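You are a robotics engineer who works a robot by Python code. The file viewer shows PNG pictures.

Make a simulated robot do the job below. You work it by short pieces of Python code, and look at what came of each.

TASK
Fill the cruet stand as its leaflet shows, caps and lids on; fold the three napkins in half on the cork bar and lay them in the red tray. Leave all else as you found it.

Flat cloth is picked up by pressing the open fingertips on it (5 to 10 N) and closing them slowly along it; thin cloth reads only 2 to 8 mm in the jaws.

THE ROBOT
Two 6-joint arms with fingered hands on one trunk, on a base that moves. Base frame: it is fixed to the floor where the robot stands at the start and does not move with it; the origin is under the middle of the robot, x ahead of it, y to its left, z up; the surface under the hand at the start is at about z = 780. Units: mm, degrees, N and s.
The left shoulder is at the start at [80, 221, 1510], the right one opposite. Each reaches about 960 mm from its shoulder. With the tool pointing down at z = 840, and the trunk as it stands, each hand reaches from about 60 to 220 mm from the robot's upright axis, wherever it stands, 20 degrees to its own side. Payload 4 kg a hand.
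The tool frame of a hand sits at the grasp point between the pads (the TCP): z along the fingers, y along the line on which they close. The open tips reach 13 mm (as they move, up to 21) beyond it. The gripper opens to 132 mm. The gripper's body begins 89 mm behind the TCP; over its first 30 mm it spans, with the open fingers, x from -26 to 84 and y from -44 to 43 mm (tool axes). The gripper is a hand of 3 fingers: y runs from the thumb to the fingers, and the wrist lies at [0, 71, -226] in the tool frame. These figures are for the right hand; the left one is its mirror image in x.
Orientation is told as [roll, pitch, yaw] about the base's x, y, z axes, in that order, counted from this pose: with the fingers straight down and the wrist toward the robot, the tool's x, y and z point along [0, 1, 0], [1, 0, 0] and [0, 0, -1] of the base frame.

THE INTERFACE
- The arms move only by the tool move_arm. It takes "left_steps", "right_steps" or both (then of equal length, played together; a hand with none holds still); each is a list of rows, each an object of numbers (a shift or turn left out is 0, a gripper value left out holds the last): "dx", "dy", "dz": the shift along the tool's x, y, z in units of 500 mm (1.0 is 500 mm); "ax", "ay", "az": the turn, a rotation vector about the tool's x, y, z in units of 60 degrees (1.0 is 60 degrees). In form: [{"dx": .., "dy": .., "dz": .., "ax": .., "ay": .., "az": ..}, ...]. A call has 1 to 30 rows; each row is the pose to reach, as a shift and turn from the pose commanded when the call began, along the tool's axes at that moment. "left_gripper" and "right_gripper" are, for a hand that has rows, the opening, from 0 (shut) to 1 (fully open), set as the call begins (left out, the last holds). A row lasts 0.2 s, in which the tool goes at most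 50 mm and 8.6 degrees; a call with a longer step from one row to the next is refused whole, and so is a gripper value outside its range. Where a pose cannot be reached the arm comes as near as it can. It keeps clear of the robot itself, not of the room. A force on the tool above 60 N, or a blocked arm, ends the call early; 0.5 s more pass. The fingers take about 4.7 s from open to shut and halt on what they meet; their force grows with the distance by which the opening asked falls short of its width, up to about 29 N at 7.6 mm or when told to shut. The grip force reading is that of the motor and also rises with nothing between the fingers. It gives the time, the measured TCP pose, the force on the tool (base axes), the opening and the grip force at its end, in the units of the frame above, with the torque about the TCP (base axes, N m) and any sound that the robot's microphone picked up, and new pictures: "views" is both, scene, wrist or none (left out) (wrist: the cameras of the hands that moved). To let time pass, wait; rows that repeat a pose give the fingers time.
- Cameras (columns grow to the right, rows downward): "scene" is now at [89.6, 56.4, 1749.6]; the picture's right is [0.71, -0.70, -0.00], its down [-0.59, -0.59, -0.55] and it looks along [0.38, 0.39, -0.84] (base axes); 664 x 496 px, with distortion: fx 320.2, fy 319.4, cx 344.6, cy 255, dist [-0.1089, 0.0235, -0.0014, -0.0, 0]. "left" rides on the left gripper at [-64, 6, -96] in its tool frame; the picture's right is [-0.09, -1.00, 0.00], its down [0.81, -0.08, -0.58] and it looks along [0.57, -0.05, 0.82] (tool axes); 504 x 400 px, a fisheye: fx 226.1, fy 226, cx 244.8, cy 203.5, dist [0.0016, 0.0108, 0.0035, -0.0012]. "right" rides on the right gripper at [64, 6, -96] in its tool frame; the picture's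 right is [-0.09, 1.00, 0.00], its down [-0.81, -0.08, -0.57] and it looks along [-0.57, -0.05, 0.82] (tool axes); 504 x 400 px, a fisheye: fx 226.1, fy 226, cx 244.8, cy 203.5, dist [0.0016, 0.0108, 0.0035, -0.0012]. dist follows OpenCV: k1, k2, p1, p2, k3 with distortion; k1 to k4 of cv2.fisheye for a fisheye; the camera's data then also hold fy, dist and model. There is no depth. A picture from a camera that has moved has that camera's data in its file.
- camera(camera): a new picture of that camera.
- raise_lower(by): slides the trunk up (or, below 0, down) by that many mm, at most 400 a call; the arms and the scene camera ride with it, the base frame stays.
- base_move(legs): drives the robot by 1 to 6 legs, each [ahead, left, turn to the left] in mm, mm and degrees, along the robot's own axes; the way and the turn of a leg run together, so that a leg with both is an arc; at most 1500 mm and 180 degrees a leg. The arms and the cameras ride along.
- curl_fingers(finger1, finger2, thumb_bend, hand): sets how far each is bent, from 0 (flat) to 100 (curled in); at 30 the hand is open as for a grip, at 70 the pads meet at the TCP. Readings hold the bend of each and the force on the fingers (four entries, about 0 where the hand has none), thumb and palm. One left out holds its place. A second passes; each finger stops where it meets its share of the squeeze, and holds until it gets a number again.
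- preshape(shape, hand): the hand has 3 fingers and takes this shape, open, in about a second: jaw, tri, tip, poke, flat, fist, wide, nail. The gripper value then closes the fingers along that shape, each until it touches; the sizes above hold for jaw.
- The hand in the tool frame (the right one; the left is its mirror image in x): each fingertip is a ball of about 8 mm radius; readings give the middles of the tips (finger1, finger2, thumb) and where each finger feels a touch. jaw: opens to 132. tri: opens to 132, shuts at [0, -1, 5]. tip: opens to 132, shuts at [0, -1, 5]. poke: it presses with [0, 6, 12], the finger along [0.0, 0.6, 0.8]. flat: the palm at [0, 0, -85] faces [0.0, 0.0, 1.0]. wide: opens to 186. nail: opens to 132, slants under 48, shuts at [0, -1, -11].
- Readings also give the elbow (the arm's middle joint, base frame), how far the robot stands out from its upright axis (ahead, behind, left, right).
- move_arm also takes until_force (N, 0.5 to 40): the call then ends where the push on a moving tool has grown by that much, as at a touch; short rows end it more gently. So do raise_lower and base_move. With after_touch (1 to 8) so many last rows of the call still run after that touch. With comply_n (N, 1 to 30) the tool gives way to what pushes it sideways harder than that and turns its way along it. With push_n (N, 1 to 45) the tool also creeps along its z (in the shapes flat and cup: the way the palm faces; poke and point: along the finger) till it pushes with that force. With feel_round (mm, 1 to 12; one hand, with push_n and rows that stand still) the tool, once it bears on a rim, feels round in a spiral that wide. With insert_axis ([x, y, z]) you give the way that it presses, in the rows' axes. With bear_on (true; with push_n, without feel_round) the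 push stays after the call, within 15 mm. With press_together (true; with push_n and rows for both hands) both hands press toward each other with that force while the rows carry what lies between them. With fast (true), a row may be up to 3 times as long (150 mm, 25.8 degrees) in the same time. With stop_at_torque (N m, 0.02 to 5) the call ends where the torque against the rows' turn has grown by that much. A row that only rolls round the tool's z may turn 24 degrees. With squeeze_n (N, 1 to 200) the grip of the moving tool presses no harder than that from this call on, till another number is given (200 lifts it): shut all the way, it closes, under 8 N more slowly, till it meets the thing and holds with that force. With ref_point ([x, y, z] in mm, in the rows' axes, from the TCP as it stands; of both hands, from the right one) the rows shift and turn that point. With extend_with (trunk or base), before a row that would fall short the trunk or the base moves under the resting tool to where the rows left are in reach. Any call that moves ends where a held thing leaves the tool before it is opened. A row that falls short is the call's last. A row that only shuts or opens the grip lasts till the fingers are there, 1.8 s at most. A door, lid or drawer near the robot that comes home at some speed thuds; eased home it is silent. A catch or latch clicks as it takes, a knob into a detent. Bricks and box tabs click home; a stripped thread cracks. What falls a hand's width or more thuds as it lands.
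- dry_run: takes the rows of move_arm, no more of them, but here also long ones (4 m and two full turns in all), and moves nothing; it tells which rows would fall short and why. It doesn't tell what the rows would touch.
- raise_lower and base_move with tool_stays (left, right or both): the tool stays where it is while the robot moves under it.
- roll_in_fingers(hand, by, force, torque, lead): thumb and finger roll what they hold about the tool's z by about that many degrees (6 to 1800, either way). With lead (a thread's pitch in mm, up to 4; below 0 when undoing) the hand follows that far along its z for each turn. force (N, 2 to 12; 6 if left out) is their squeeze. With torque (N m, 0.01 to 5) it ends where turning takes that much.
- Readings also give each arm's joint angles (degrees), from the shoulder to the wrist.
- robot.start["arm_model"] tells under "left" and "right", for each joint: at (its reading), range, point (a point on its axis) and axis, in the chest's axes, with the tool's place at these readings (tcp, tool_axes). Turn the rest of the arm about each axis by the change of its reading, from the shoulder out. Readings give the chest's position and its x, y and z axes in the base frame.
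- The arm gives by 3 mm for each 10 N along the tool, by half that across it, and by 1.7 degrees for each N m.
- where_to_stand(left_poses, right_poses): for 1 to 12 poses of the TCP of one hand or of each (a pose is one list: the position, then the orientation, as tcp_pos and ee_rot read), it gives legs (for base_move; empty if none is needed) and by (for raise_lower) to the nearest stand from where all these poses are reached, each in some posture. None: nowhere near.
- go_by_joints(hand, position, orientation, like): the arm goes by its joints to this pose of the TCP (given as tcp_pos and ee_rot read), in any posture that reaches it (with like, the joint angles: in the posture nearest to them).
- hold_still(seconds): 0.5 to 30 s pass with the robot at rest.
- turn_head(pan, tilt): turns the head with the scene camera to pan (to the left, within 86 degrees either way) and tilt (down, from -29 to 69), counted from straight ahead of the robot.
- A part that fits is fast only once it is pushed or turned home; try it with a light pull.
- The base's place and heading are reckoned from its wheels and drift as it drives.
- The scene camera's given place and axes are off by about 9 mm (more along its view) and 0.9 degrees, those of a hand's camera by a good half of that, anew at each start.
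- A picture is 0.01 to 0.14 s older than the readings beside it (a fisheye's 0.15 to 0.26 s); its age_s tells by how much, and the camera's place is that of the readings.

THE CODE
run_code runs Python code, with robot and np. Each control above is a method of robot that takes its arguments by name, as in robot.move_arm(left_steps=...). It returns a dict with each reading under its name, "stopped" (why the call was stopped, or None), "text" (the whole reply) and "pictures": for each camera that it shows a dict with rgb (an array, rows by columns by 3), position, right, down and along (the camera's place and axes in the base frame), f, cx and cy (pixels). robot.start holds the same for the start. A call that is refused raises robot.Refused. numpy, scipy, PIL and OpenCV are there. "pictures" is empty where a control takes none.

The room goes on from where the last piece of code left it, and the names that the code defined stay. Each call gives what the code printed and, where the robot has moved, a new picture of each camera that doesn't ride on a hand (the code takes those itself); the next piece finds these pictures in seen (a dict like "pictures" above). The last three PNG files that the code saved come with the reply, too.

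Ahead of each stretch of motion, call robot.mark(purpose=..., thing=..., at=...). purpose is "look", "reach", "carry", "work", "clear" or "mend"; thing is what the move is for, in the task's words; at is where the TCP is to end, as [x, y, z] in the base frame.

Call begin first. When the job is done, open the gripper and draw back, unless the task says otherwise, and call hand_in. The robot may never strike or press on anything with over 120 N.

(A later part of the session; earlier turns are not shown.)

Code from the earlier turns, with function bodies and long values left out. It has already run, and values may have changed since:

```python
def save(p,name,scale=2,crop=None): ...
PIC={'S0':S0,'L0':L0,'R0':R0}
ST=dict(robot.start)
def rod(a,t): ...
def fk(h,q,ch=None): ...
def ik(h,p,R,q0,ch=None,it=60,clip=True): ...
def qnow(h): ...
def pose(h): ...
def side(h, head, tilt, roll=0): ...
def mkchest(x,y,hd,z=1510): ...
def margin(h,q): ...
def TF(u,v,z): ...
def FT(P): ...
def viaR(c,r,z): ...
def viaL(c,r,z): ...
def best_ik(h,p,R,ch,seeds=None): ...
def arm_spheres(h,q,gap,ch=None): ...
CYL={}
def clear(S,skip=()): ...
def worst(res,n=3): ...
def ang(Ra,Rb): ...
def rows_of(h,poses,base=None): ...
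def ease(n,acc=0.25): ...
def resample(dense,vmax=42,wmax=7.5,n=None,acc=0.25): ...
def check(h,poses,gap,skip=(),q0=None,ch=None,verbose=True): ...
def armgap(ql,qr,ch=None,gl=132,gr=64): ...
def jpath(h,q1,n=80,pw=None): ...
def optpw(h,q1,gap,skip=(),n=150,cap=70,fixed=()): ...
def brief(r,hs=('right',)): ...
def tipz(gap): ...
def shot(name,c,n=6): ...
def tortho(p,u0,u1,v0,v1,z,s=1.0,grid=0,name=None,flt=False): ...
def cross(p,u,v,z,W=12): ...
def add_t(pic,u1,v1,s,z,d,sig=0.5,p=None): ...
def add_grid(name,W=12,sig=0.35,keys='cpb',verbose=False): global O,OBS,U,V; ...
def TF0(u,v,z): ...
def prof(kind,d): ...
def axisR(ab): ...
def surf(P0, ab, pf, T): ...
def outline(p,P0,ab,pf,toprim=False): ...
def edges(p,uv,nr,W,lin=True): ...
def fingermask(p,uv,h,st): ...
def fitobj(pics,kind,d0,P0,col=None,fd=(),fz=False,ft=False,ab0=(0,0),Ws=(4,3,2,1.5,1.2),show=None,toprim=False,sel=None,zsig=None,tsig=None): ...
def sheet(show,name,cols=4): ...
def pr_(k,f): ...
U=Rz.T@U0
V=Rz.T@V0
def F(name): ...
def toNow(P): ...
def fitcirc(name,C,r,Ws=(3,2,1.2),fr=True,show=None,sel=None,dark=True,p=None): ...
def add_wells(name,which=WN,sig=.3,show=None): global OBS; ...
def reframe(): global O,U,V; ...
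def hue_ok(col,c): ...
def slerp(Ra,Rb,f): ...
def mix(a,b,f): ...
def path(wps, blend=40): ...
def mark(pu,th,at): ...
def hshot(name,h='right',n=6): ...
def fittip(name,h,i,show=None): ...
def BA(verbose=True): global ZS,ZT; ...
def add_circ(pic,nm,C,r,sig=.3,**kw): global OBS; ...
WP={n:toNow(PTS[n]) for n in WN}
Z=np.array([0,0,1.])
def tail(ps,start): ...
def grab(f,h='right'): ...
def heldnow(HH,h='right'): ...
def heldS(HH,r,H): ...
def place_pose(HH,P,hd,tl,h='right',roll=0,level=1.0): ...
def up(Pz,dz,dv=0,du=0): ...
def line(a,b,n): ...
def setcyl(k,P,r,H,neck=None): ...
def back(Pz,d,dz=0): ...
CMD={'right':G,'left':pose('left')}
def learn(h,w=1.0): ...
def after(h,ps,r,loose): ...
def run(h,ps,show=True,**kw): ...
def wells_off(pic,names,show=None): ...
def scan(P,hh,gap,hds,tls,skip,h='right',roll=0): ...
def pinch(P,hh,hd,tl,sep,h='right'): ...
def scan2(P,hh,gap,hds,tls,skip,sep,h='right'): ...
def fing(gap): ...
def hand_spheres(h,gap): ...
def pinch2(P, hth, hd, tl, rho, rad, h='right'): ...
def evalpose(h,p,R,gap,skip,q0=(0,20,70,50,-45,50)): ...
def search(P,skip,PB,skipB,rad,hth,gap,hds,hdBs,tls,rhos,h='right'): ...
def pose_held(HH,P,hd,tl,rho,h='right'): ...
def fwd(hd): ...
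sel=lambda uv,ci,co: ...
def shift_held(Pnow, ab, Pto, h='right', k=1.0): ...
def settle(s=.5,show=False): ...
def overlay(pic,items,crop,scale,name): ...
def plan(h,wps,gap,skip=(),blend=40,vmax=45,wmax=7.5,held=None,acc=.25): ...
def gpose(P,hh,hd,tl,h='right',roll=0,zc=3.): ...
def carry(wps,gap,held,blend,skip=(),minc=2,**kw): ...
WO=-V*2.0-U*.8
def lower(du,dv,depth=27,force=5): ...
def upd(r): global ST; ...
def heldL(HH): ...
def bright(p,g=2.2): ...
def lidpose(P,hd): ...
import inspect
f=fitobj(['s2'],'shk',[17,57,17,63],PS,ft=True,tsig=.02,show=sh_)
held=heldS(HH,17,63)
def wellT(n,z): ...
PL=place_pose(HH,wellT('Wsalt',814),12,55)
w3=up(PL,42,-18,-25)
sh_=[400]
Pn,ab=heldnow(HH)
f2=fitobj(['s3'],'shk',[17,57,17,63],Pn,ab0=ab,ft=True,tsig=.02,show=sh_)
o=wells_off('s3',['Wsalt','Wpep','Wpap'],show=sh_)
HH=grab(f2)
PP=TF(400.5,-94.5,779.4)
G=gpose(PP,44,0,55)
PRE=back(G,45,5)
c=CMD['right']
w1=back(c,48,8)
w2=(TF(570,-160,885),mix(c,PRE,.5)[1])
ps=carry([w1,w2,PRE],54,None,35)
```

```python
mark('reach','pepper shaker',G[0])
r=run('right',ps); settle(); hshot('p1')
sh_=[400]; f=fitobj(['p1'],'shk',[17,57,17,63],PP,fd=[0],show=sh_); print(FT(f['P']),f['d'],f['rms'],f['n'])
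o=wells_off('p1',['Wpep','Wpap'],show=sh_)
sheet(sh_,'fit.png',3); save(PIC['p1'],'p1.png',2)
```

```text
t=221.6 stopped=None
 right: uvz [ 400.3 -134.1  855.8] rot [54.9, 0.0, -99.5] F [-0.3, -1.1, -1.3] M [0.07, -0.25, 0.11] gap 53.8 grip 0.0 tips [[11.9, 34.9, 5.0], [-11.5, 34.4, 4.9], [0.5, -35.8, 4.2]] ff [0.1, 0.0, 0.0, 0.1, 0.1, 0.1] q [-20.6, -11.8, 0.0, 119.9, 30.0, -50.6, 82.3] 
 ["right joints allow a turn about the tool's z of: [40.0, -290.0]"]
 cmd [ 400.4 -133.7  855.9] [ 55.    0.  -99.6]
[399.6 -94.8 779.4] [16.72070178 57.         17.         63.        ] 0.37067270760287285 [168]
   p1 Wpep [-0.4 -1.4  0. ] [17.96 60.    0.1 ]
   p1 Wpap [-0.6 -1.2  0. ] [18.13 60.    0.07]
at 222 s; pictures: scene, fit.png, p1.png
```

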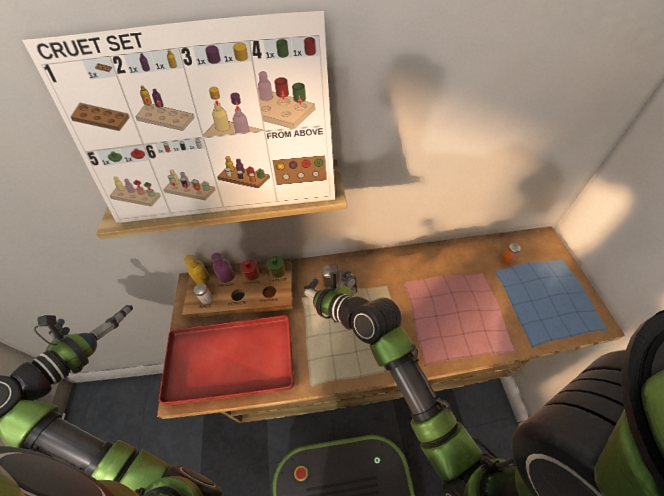

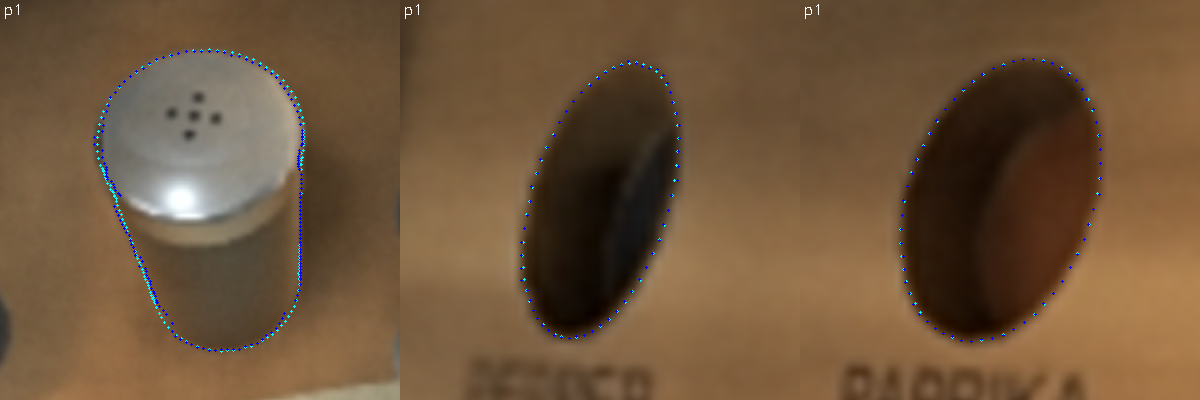

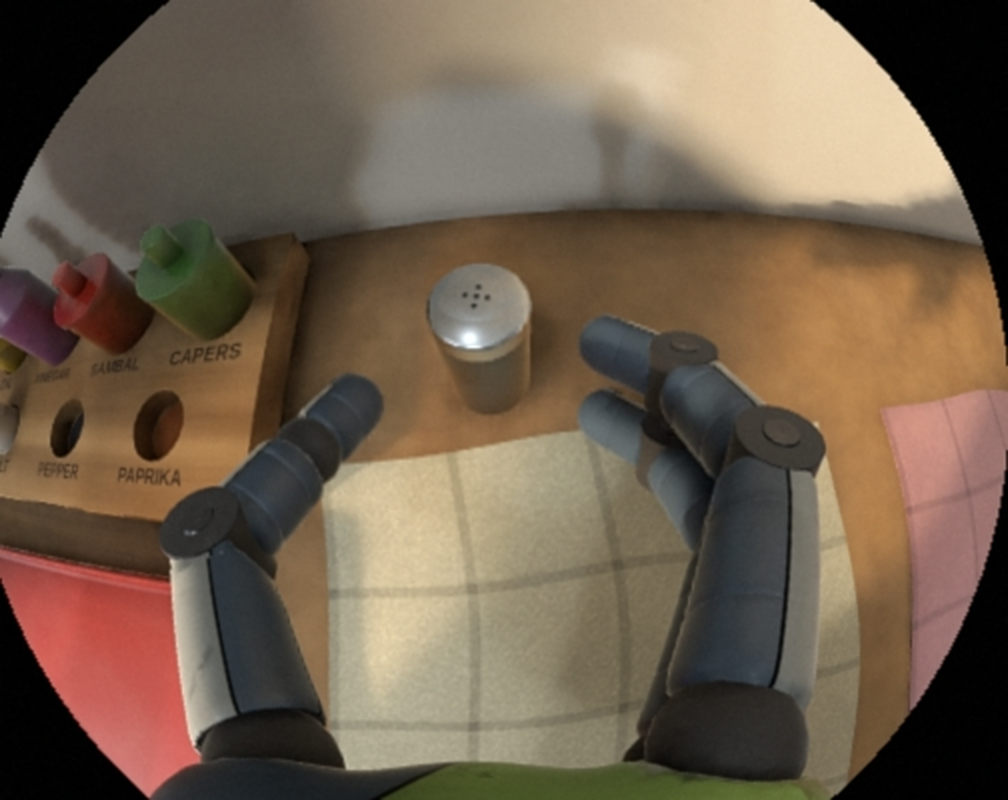

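```python
PP=f['P']; G=gpose(PP,44,0,55)
r=run('right',tail(line(CMD['right'],G,3),CMD['right']),show=False)
r=run('right',[G]*2,grip=0,squeeze_n=12); settle(); hshot('p2')
sh_=[400]; f=fitobj(['p2'],'shk',[17,57,17,63],PP,ft=True,tsig=.01,show=sh_); print(FT(f['P']),np.degrees(f['ab']),f['rms'],f['n']); sheet(sh_,'fit.png',2)
HH=grab(f); CYL.pop('pep'); held=heldS(HH,17,63)
PL=place_pose(HH,wellT('Wpep',814),8,55)
c=CMD['right']
w1=up(c,58,-8,10); w3=up(PL,28,-10,-25)
ps=carry([w1,w3,PL],30,held,40)
```

```text
t=225.2 stopped=None
 right: uvz [399.8 -97.3 825.4] rot [54.9, 0.0, -99.6] F [-1.0, -1.1, -0.7] M [0.07, -0.2, 0.1] gap 28.4 grip 12.3 tips [[12.6, 20.9, 5.4], [-12.5, 22.6, 5.7], [0.7, -21.8, 2.6]] ff [5.8, 6.5, 0.1, 0.0, 12.5, 0.1] q [-18.4, -7.2, 0.0, 110.6, 34.3, -47.7, 76.6] 
 ["right joints allow a turn about the tool's z of: [40.0, -290.0]"]
 cmd [399.6 -97.2 825.1] [ 55.    0.  -99.7]
[400.  -95.3 779.4] [ 1.6415676  -1.43168777] 0.1793654688591657 [103]
right 34 rows; ik err 0.0 clear [('table', 25), ('rjar', 30), ('salt', 31), ('stand', 35)] q end [-47.0, 13.0, 94.0, 9.0, -46.0, 104.0] min|j6| 46.0 margin 29 max dq 2.0
 held clear [('gjar', 25), ('rjar', 32), ('pbot', 36), ('gjarN', 41)]
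 rows 9
at 226 s; pictures: scene, fit.png
```

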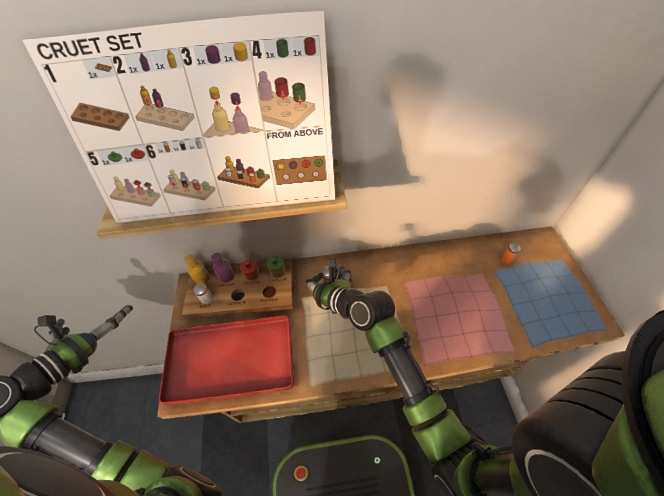

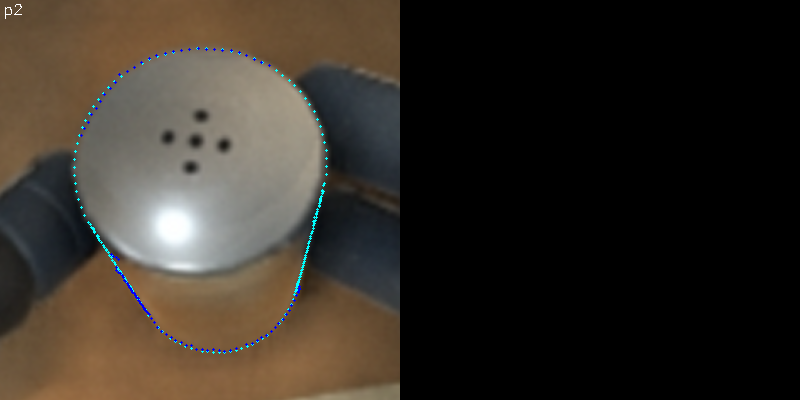

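```python
mark('carry','pepper shaker',PL[0]-Z*24)
r=run('right',ps); settle(); hshot('p3')
sh_=[400]; Pn,ab=heldnow(HH); f2=fitobj(['p3'],'shk',[17,57,17,63],Pn,ab0=ab,ft=True,tsig=.02,show=sh_); print(FT(Pn),np.degrees(ab),'->',FT(f2['P']),np.degrees(f2['ab']),f2['rms'],f2['n'],'target',FT(wellT('Wpep',814)))
try:
    o=wells_off('p3',['Wpep','Wpap'],show=sh_); print(o@U,o@V)
except Exception as e: print(e)
sheet(sh_,'fit.png',2); save(PIC['p3'],'p3.png',2)
```

```text
t=227.7 stopped=None
 right: uvz [ 648.7 -110.9  859.9] rot [53.8, -1.9, -91.7] F [-0.6, -2.1, -1.9] M [0.18, -0.26, 0.24] gap 28.6 grip 12.0 tips [[12.6, 20.9, 5.4], [-12.5, 22.6, 5.7], [0.7, -21.8, 2.6]] ff [5.7, 6.3, 0.0, 0.0, 12.4, 0.0] q [-46.7, 12.7, 0.0, 94.2, 8.4, -45.5, 104.5] 
 ["right joints allow a turn about the tool's z of: [30.0, -300.0]"]
 cmd [ 648.4 -110.9  860. ] [ 53.8  -1.9 -91.7]
[ 647.5 -109.3  813.9] [-0.04389785 -0.03696889] -> [ 647.9 -110.3  813.9] [0.70431164 0.8326708 ] 0.10516972360217516 [89] target [ 647.2 -109.5  814. ]
   p3 Wpep [-0.8 -1.3  0. ] [18.44 26.    0.13]
-0.8049042929817775 -1.3349263242664815
at 228 s; pictures: scene, fit.png, p3.png
```

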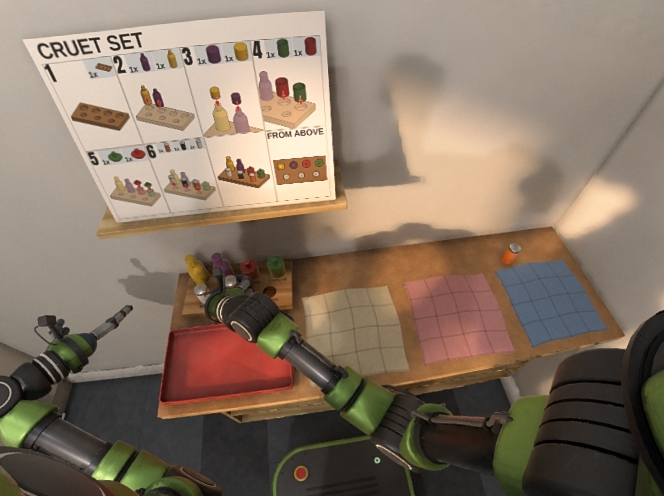

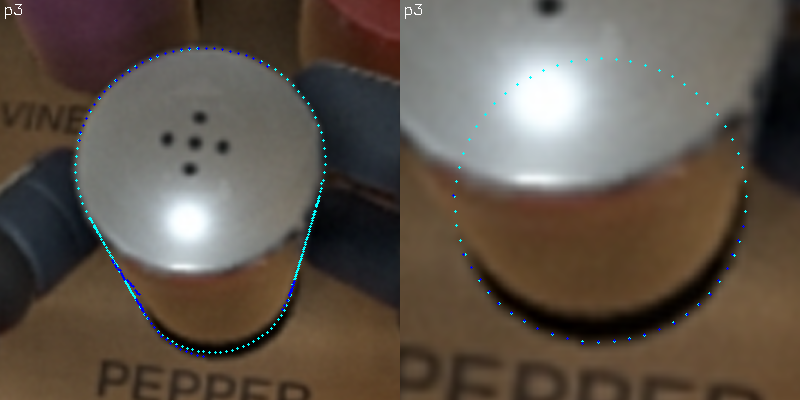

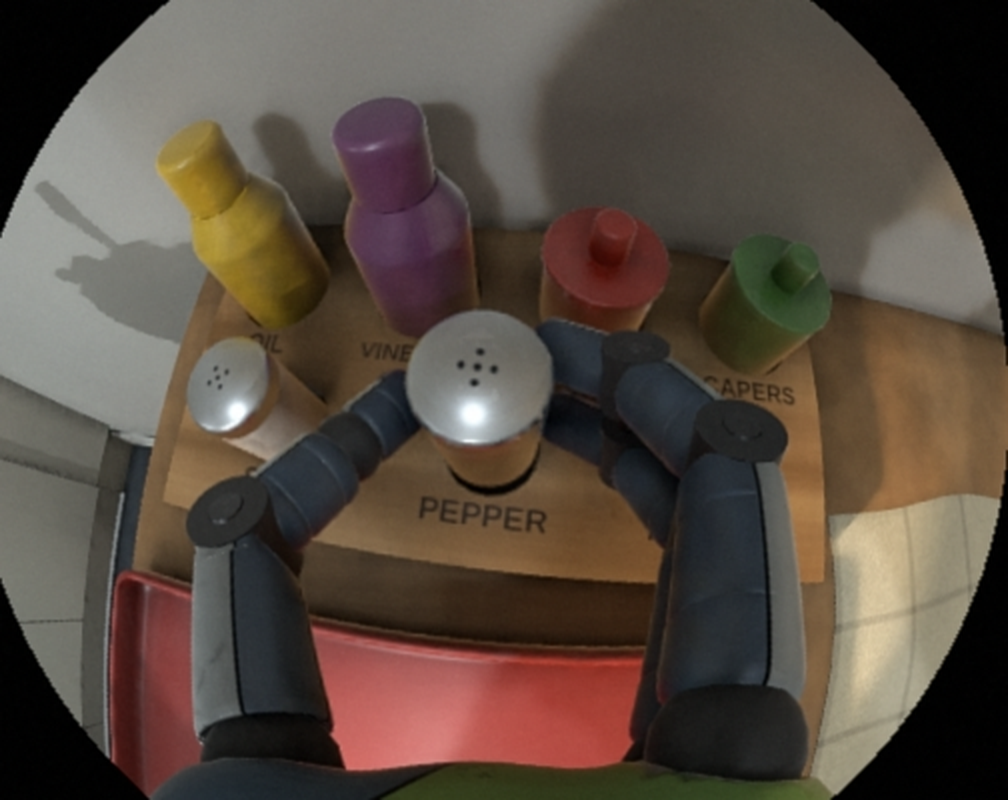

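```python
r=lower(-.3,0.1)
if FT(heldnow(HH)[0])[2]<792:
    mark('clear','pepper shaker',back(CMD['right'],45,5)[0])
    r=run('right',[CMD['right']]*2,grip=52)
    setcyl('pep',TF(647.3,-109,790),17,63)
PA=TF(-140.8,-100.8,779.4)
scan(PA,44,54,(-45,-35,-25,-15),(45,55,65),('pap',))
scan(wellT('Wpap',790),44,54,(-10,0,10,20),(55,),())
```

```text
t=230.3 stopped=None
 right: uvz [ 648.5 -110.6  835.7] rot [54.0, -1.7, -91.7] F [-0.9, -1.9, 2.9] M [0.13, -0.35, 0.08] gap 28.0 grip 12.0 tips [[12.6, 20.9, 5.4], [-12.8, 22.4, 4.2], [1.0, -23.0, 4.4]] ff [5.8, 7.0, 0.0, 0.0, 11.8, 0.0] q [-46.6, 12.2, 0.0, 90.7, 9.4, -41.3, 103.3] 
 ["right joints allow a turn about the tool's z of: [30.0, -310.0]"]
 cmd [ 648.1 -110.8  833.5] [ 53.8  -1.8 -91.7]
bottom [ 647.6 -109.   789.7]
t=232.5 stopped=None
 right: uvz [ 648.8 -111.1  836.1] rot [54.0, -1.8, -91.7] F [-0.8, -1.0, -1.8] M [0.09, -0.35, 0.06] gap 51.7 grip 0.1 tips [[12.0, 34.1, 4.8], [-12.1, 34.0, 4.4], [0.3, -34.6, 3.9]] ff [0.0, 0.0, 0.1, 0.0, 0.1, 0.1] q [-46.7, 12.1, 0.0, 90.9, 9.2, -41.4, 103.5] 
 ["right joints allow a turn about the tool's z of: [30.0, -310.0]"]
 cmd [ 648.1 -110.8  833.5] [ 53.8  -1.8 -91.7]
right tilt 45 | -45: [42, -66, 72] m49 [('table', 27), ('wall', 69)] | -35: [49, -75, 62] m40 [('table', 27), ('wall', 74)] | -25: [54, -84, 53] m31 [('table', 27), ('wall', 79)] | -15: [57, -92, 45] m23 [('table', 27), ('wall', 84)]
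right tilt 55 | -45: [47, -56, 61] m52 [('table', 25), ('wall', 69)] | -35: [55, -66, 51] m49 [('table', 25), ('wall', 73)] | -25: [60, -77, 42] m38 [('table', 25), ('wall', 79)] | -15: [63, -87, 35] m28 [('table', 25), ('wall', 84)]
right tilt 65 | -45: [56, -46, 46] m54 [('table', 25), ('wall', 69)] | -35: [64, -59, 36] m56 [('table', 25), ('wall', 73)] | -25: [68, -71, 29] m44 [('table', 25), ('wall', 78)] | -15: [70, -83, 23] m32 [('table', 25), ('wall', 84)]
right tilt 55 | -10: [-14, -41, 130] m42 [('stand', 10), ('pep', 12)] | 0: [6, -40, 108] m46 [('stand', 10), ('pep', 18)] | 10: [25, -44, 88] m45 [('stand', 10), ('gjar', 20)] | 20: [40, -52, 71] m45 [('stand', 10), ('gjar', 15)]
at 233 s; pictures: scene
```

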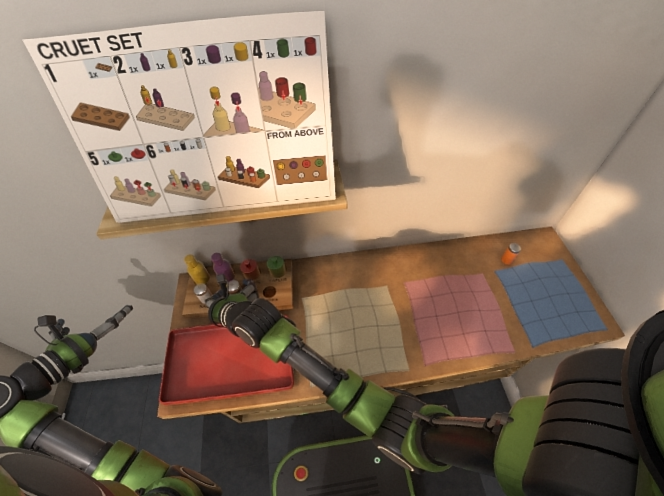

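```python
G=gpose(PA,44,-28,55); PRE=back(G,45,5); c=CMD['right']
w1=back(c,50,12); w2=(TF(270,-165,895),mix(c,PRE,.5)[1])
ps=carry([w1,w2,PRE],52,None,35)
mark('reach','paprika shaker',G[0])
r=run('right',ps); settle(); hshot('a1')
sh_=[400]; f=fitobj(['a1'],'shk',[17,57,17,63],PA,fd=[0],show=sh_); print(FT(f['P']),f['d'],f['rms'],f['n'])
sheet(sh_,'fit.png',2); save(PIC['a1'],'a1.png',2)
```

```text
right 92 rows; ik err 0.0 clear [('pep', 8), ('stand', 8), ('rjar', 20), ('salt', 21)] q end [51.0, 6.0, 101.0, 58.0, -79.0, 50.0] min|j6| 42.0 margin 14 max dq 2.0
 rows 21
t=237.8 stopped=None
 right: uvz [-122.2 -135.9  855.9] rot [54.8, -0.1, -127.7] F [0.0, -2.0, -1.0] M [0.08, -0.15, 0.16] gap 51.7 grip 0.1 tips [[12.0, 34.1, 4.8], [-12.1, 34.0, 4.4], [0.3, -34.6, 3.9]] ff [0.0, 0.0, 0.1, 0.0, 0.0, 0.0] q [50.5, 6.2, 0.0, 100.9, 58.1, -79.3, 49.6] 
 ["right joints allow a turn about the tool's z of: [90.0, -240.0]"]
 cmd [-122.4 -135.7  855.9] [  55.    -0.  -127.7]
[-139.7 -102.3  779.4] [17.0804658 57.        17.        63.       ] 0.22718435980827661 [171]
at 238 s; pictures: scene, fit.png, a1.png
```

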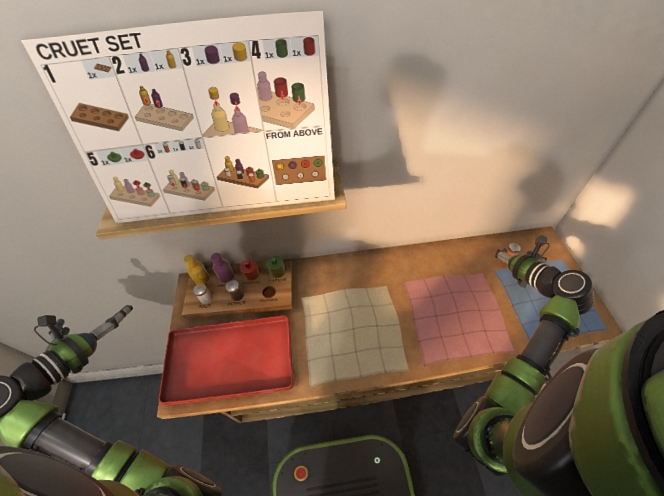

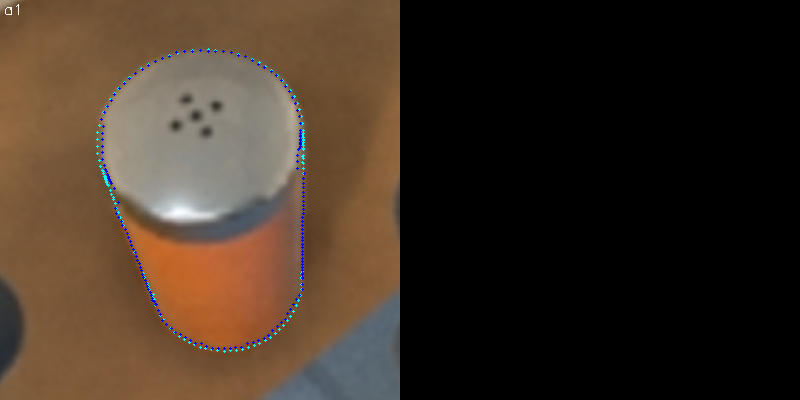

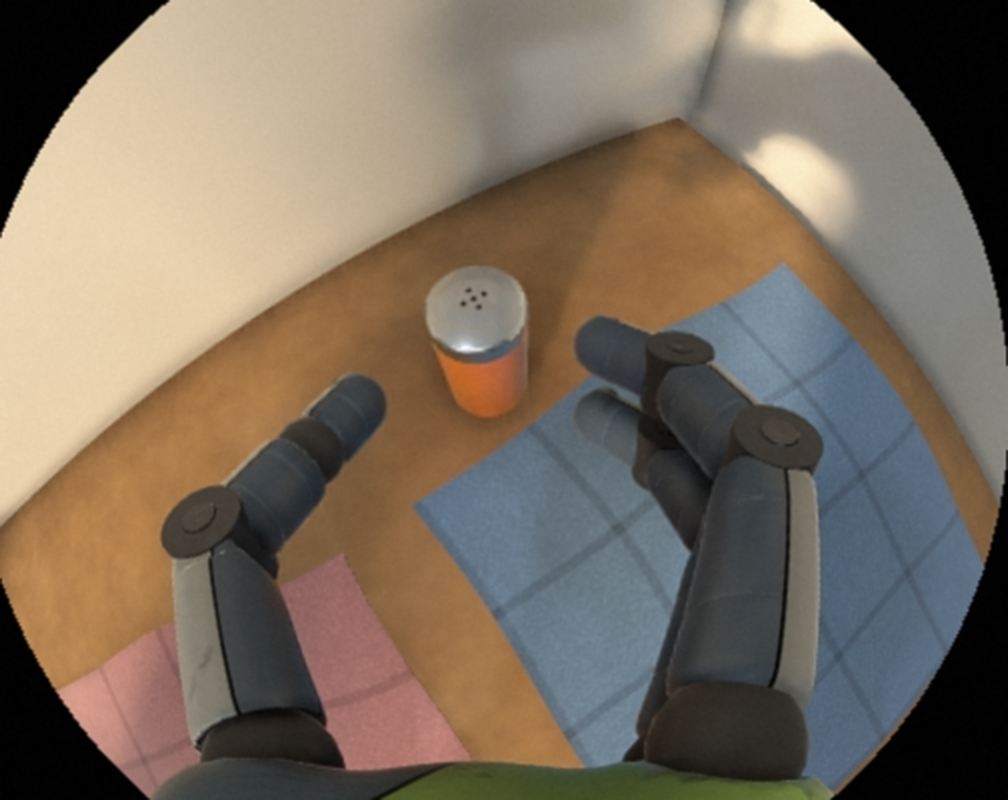

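```python
PA=f['P']; G=gpose(PA,44,-28,55)
r=run('right',tail(line(CMD['right'],G,3),CMD['right']),show=False)
r=run('right',[G]*2,grip=0,squeeze_n=12); settle(); hshot('a2')
sh_=[400]; f=fitobj(['a2'],'shk',[17,57,17,63],PA,ft=True,tsig=.01,show=sh_); print(FT(f['P']),np.degrees(f['ab']),f['rms'],f['n']); sheet(sh_,'fit.png',2)
HH=grab(f); CYL.pop('pap'); held=heldS(HH,17,63)
P=wellT('Wpap',814)+V*.4
PL=place_pose(HH,P,8,55)
c=CMD['right']
w1=up(c,52,-8,18); w2=(TF(230,-125,890),mix(c,PL,.5)[1]); w3=up(PL,26,-5,-35)
ps=carry([w1,w2,w3,PL],30,held,40)
```

```text
t=241.0 stopped=None
 right: uvz [-138.2 -104.5  825.1] rot [54.8, -0.1, -127.7] F [-0.8, -1.1, -0.9] M [0.06, -0.18, 0.15] gap 29.7 grip 11.9 tips [[11.7, 21.5, 4.7], [-12.0, 22.7, 4.8], [0.4, -21.9, 3.3]] ff [5.1, 5.6, 0.0, 0.1, 11.0, 0.0] q [48.7, 10.5, 0.0, 90.3, 58.7, -74.5, 45.0] 
 ["right joints allow a turn about the tool's z of: [240.0, -360.0]"]
 cmd [-138.6 -104.5  825.1] [  55.     0.  -127.7]
[-139.5 -102.4  779.4] [ 0.3676053  -1.40548625] 0.11261349549759495 [103]
right 83 rows; ik err 0.0 clear [('table', 25), ('gjar', 28), ('pep', 32), ('stand', 34)] q end [-39.0, 4.0, 105.0, 18.0, -49.0, 95.0] min|j6| 49.0 margin 20 max dq 1.9
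 held clear [('gjar', 28), ('rjar', 42), ('gjarN', 44), ('pep', 51)]
 rows 19
at 242 s; pictures: scene, fit.png
```

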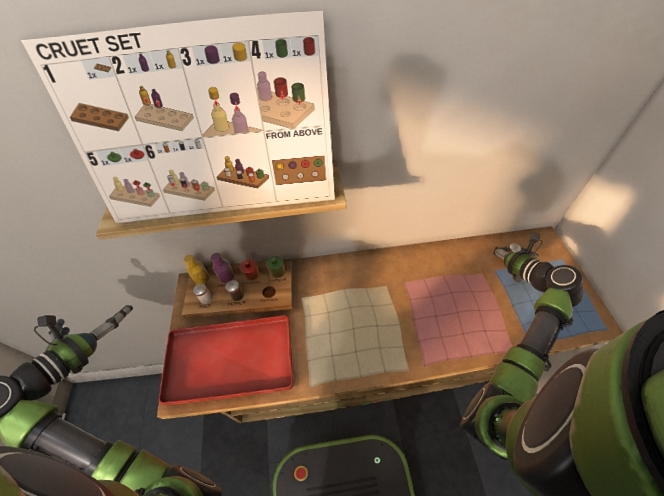

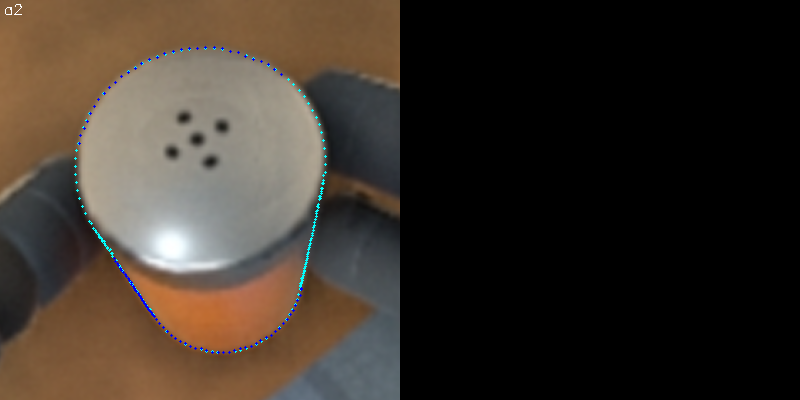

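```python
mark('carry','paprika shaker',PL[0]-Z*24)
r=run('right',ps); settle(); hshot('a3')
sh_=[400]; Pn,ab=heldnow(HH); f2=fitobj(['a3'],'shk',[17,57,17,63],Pn,ab0=ab,ft=True,tsig=.02,show=sh_); print(FT(Pn),np.degrees(ab),'->',FT(f2['P']),np.degrees(f2['ab']),f2['rms'],f2['n'],'target',FT(P))
try:
    o=wells_off('a3',['Wpap'],show=sh_); print(o@U,o@V)
except Exception as e: print(e)
sheet(sh_,'fit.png',2); save(PIC['a3'],'a3.png',2)
```

```text
t=246.0 stopped=None
 right: uvz [ 564.1 -114.9  859.1] rot [53.9, -1.5, -91.8] F [-0.8, -1.8, -2.5] M [0.17, -0.35, 0.16] gap 29.4 grip 12.4 tips [[11.7, 21.5, 4.7], [-12.0, 22.7, 4.8], [0.1, -22.2, 4.9]] ff [4.5, 6.1, 0.0, 0.0, 11.0, 0.0] q [-38.6, 3.6, 0.0, 105.5, 17.7, -49.0, 95.0] 
 ["right joints allow a turn about the tool's z of: [40.0, -300.0]"]
 cmd [ 563.  -114.9  859.6] [ 53.9  -1.3 -91.7]
[ 562.3 -113.1  813.4] [-0.24918838  0.02042942] -> [ 562.5 -112.5  813.4] [-0.30362077 -0.38971603] 0.14886369480475453 [104] target [ 562.3 -113.   814. ]
matmul: Input operand 1 has a mismatch in its core dimension 0, with gufunc signature (n?,k),(k,m?)->(n?,m?) (size 3 is different from 0)
at 247 s; pictures: scene, fit.png, a3.png
```

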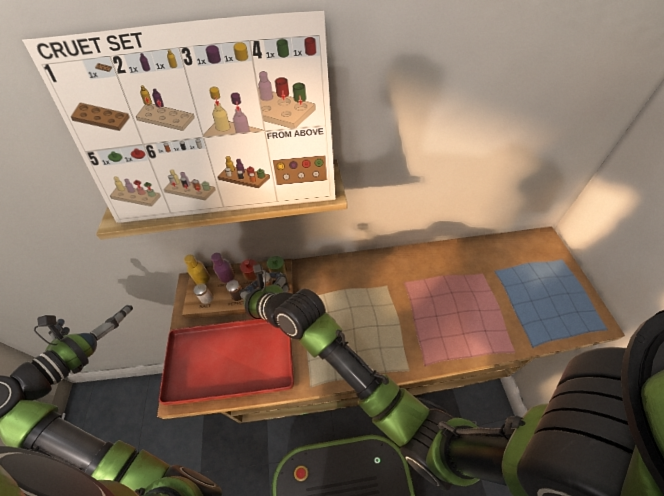

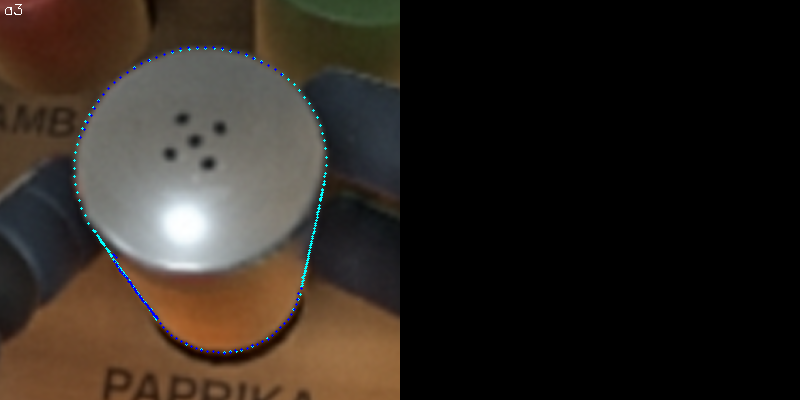

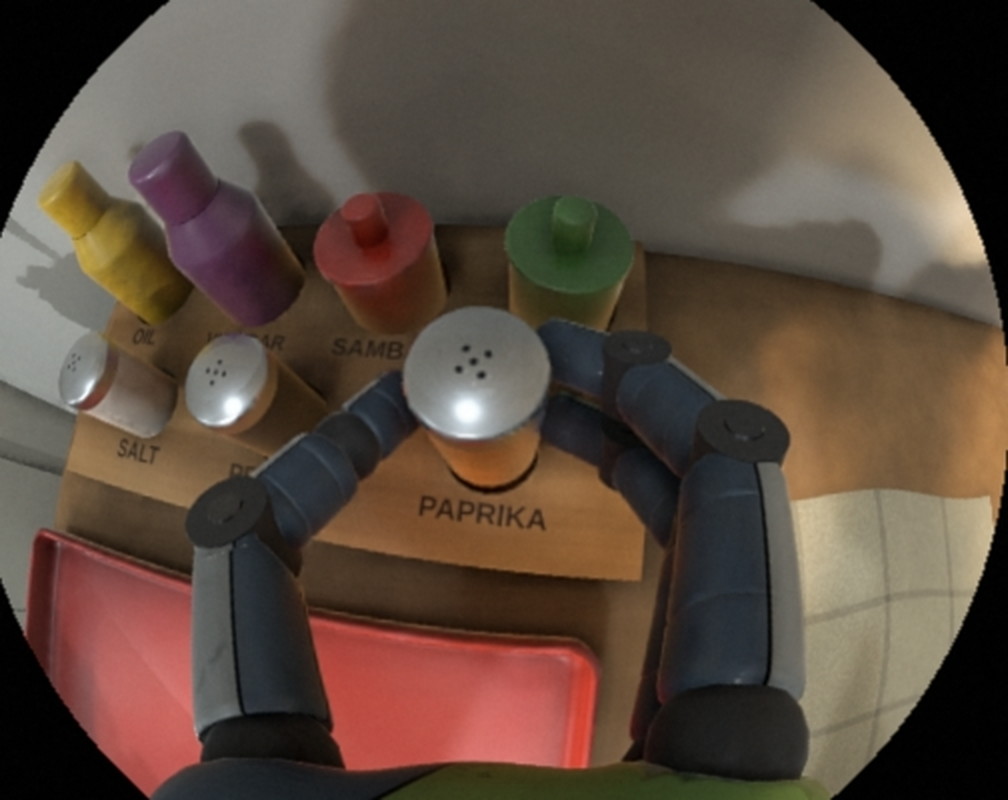

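```python
r=lower(-.1,-0.1,depth=26)
if FT(heldnow(HH)[0])[2]<792:
    mark('clear','paprika shaker',back(CMD['right'],45,5)[0])
    r=run('right',[CMD['right']]*2,grip=52)
    setcyl('pap',TF(562.4,-112.8,790),17,63)
shot('sc_n','scene',8)
tortho(F('sc_n'),-400,860,-430,20,780,1.5,50,'ortho.png')
```

```text
t=248.5 stopped=None
 right: uvz [ 563.1 -114.9  835.5] rot [54.1, -1.4, -91.8] F [0.1, -2.4, 2.3] M [0.21, -0.23, 0.21] gap 29.5 grip 12.1 tips [[11.7, 21.5, 4.7], [-12.0, 22.7, 4.8], [-0.2, -22.3, 4.4]] ff [5.3, 6.1, 0.0, 0.0, 11.1, 0.0] q [-38.5, 2.8, 0.0, 102.2, 19.0, -45.1, 93.1] 
 ["right joints allow a turn about the tool's z of: [30.0, -300.0]"]
 cmd [ 562.9 -115.   833.8] [ 53.9  -1.3 -91.7]
bottom [ 562.3 -112.8  789.8]
t=250.7 stopped=None
 right: uvz [ 563.1 -115.3  835.6] rot [53.9, -1.5, -91.8] F [-0.3, -2.2, -1.0] M [0.2, -0.21, 0.25] gap 51.1 grip 0.0 tips [[12.5, 34.1, 4.9], [-12.3, 33.0, 4.6], [-0.6, -34.9, 4.0]] ff [0.1, 0.0, 0.1, 0.0, 0.0, 0.0] q [-38.5, 2.8, 0.0, 102.4, 18.9, -45.4, 93.2] 
 ["right joints allow a turn about the tool's z of: [30.0, -300.0]"]
 cmd [ 562.9 -115.   833.8] [ 53.9  -1.3 -91.7]
at 251 s; pictures: scene, ortho.png
```

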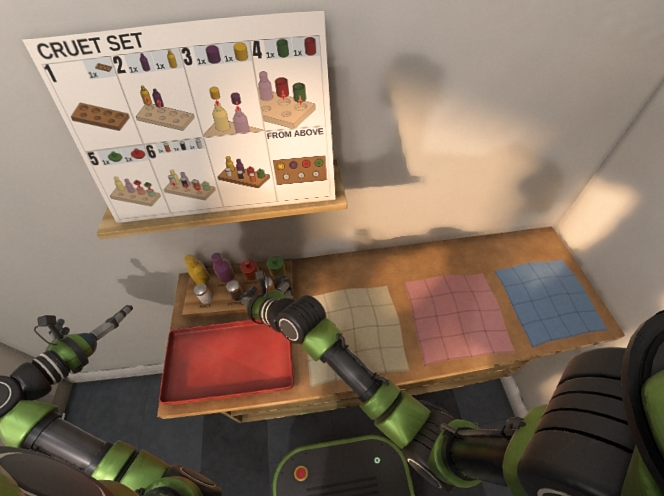

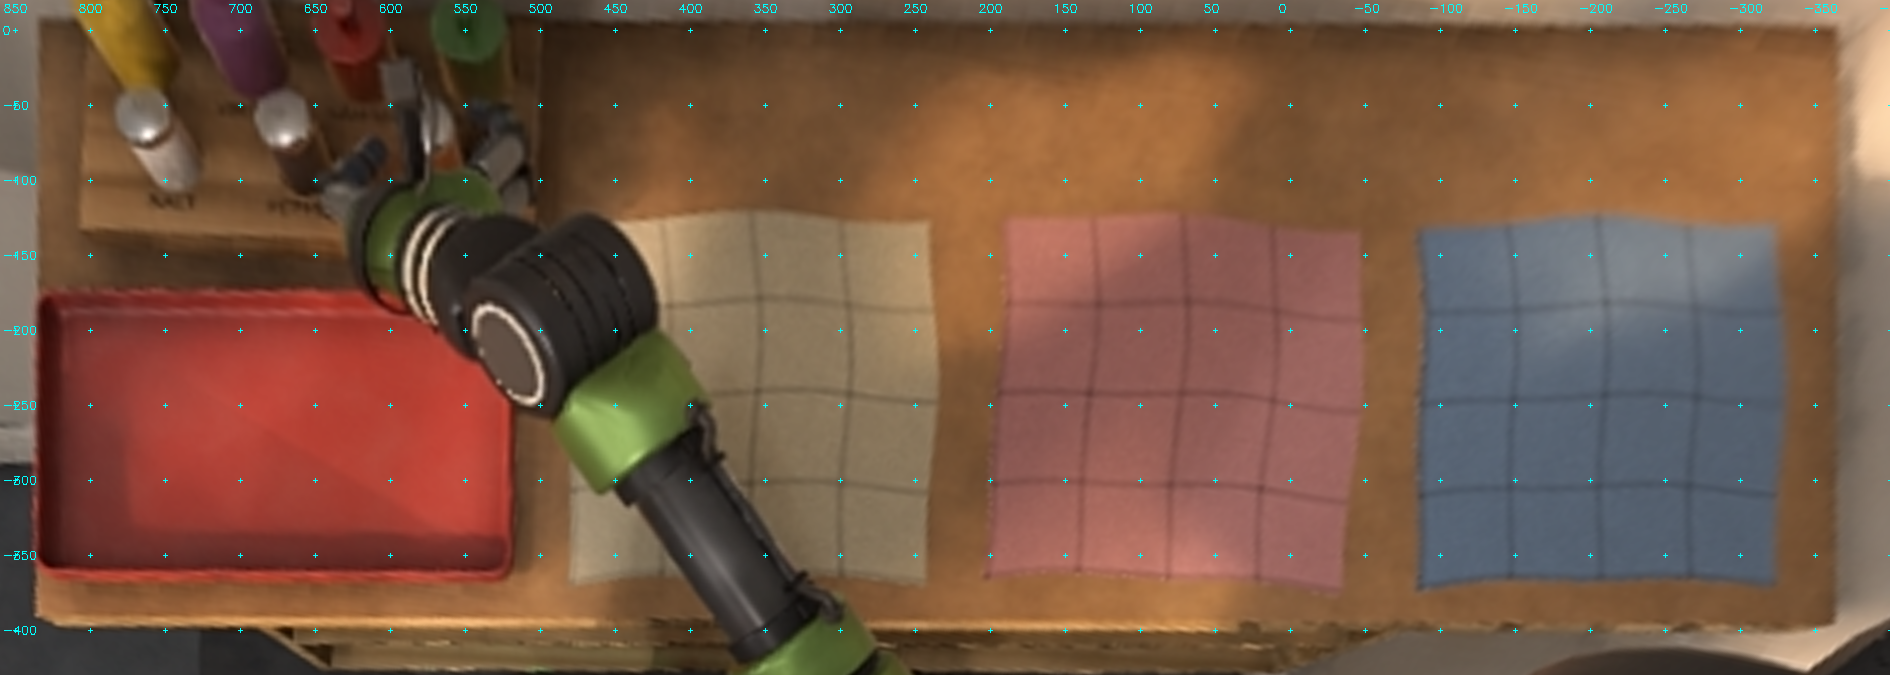

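```python
tortho(F('s1'),-60,300,-260,-100,780.5,5,50,'o1.png')
tortho(F('a1'),-340,-40,-260,-100,780.5,5,50,'o2.png')
print({k:ST[k] for k in ST if k not in('pictures','text')})
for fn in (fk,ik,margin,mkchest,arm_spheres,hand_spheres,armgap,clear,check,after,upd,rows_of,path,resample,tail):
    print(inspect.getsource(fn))
```

```text
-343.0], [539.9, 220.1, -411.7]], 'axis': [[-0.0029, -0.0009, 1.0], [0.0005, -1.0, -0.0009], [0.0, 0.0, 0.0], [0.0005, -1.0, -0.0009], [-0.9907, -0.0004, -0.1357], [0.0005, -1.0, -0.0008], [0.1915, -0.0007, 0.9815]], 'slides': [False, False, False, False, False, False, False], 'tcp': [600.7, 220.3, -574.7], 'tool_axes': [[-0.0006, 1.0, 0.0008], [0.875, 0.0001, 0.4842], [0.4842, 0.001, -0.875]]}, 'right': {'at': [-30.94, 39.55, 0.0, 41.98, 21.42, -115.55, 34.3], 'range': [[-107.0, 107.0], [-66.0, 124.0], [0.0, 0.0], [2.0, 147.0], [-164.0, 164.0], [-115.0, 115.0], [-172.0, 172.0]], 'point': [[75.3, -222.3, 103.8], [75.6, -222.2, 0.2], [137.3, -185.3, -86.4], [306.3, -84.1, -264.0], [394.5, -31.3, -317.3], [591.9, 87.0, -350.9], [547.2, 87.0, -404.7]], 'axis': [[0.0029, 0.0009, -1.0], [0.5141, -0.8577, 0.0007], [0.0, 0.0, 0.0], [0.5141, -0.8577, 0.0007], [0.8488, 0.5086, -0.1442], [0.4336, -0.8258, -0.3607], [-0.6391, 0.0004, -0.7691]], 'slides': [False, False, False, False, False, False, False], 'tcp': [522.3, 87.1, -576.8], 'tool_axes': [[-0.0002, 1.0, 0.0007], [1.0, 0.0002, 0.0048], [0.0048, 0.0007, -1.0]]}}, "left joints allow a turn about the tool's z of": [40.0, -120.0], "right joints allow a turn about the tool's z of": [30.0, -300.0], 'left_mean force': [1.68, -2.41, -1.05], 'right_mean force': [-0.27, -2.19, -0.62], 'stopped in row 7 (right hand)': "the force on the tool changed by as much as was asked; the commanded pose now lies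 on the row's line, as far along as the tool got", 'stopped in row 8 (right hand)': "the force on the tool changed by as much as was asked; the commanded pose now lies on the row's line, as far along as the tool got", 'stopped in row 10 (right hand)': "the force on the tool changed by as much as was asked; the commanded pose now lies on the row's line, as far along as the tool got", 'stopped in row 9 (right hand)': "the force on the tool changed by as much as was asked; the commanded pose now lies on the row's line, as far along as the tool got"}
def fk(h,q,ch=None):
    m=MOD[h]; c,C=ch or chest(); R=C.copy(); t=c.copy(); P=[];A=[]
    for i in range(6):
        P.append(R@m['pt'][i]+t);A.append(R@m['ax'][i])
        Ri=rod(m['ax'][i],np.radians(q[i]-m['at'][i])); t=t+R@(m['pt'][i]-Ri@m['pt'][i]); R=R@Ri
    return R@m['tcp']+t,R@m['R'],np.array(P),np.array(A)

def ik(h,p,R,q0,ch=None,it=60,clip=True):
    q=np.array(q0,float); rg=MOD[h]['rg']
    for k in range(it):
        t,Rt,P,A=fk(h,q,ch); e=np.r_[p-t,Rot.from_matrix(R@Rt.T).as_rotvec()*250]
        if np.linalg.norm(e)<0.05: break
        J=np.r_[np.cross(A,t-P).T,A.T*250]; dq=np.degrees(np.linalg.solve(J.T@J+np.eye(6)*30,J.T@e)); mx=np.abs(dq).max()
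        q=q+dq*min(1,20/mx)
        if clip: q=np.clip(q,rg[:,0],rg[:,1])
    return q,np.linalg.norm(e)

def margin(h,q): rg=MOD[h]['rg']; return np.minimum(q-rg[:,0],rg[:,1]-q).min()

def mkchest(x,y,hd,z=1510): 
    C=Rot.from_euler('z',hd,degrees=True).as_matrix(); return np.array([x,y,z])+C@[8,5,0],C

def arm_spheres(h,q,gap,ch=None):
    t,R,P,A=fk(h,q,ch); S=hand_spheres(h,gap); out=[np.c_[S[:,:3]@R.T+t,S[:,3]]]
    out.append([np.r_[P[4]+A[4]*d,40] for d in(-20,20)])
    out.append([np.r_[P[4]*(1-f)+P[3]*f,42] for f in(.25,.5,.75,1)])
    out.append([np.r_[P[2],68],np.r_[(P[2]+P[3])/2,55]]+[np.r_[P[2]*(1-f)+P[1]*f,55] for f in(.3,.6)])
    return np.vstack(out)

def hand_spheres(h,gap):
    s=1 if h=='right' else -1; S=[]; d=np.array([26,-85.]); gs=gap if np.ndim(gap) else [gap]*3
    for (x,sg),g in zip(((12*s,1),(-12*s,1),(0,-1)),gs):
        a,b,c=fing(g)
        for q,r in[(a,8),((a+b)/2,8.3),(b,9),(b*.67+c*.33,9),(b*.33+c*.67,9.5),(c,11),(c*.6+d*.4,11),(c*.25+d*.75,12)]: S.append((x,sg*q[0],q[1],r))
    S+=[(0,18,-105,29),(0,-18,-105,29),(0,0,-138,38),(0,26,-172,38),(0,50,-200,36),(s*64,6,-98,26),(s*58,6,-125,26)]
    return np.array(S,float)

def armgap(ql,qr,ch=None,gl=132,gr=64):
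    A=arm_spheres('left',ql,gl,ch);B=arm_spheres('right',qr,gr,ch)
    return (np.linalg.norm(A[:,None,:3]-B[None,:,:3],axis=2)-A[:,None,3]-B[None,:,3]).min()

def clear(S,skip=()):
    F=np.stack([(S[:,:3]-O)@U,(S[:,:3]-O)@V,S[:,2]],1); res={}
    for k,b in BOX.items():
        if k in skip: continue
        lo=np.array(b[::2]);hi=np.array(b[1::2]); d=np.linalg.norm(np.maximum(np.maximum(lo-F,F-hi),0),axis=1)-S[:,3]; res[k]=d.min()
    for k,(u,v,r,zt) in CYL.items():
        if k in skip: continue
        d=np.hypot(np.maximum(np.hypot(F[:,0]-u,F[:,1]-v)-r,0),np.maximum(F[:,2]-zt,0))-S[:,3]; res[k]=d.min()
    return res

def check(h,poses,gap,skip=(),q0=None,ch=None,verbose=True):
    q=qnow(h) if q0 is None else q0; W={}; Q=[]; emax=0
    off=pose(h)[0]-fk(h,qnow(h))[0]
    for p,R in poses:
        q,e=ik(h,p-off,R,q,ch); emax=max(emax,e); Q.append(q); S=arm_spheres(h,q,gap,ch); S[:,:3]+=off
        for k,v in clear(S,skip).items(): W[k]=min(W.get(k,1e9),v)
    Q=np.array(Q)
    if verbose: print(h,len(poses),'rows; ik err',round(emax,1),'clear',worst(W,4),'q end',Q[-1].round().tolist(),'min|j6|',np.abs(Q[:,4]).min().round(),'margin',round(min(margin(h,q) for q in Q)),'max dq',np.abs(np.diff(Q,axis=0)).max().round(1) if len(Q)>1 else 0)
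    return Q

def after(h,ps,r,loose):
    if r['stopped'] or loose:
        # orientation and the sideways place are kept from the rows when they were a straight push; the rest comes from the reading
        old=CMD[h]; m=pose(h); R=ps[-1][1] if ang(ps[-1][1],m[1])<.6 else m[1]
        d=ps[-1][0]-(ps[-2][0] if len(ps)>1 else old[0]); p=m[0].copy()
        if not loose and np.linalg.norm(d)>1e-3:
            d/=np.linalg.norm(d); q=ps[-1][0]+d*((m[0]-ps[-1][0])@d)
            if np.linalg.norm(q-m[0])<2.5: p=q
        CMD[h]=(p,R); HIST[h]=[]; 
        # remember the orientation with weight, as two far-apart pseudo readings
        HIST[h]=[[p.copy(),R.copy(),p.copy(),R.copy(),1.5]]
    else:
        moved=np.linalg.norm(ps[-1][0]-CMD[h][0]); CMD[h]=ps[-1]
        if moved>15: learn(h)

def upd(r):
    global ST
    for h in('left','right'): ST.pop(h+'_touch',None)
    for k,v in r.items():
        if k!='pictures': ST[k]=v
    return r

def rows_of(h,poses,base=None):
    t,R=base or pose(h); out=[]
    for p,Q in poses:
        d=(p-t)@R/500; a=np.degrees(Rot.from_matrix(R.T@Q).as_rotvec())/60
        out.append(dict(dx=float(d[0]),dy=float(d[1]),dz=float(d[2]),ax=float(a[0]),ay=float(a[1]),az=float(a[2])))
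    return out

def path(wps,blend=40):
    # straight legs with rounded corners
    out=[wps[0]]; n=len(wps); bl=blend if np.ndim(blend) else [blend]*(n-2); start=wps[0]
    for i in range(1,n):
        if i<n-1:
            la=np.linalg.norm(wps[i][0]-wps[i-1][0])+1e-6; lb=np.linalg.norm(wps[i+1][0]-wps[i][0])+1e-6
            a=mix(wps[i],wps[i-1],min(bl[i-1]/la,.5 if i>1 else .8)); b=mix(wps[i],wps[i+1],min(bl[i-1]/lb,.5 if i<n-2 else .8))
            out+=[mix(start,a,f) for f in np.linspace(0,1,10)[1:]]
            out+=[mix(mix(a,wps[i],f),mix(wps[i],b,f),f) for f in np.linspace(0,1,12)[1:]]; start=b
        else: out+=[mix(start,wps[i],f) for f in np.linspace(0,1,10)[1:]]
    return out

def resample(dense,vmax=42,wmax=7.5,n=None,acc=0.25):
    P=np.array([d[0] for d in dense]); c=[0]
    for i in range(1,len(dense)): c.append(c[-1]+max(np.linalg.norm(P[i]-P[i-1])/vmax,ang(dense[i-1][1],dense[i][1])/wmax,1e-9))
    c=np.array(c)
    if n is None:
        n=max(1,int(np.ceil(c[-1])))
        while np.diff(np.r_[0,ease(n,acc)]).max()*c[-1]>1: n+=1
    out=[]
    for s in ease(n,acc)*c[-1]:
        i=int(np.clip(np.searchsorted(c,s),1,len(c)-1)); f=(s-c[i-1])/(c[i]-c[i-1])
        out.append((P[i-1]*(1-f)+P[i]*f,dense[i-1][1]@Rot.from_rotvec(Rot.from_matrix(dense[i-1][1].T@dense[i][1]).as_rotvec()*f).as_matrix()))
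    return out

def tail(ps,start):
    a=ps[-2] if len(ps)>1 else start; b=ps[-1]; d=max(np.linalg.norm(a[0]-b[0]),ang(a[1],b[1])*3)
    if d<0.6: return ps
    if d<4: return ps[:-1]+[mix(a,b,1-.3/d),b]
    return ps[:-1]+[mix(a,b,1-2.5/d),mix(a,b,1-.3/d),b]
at 251 s; pictures: o1.png, o2.png
```

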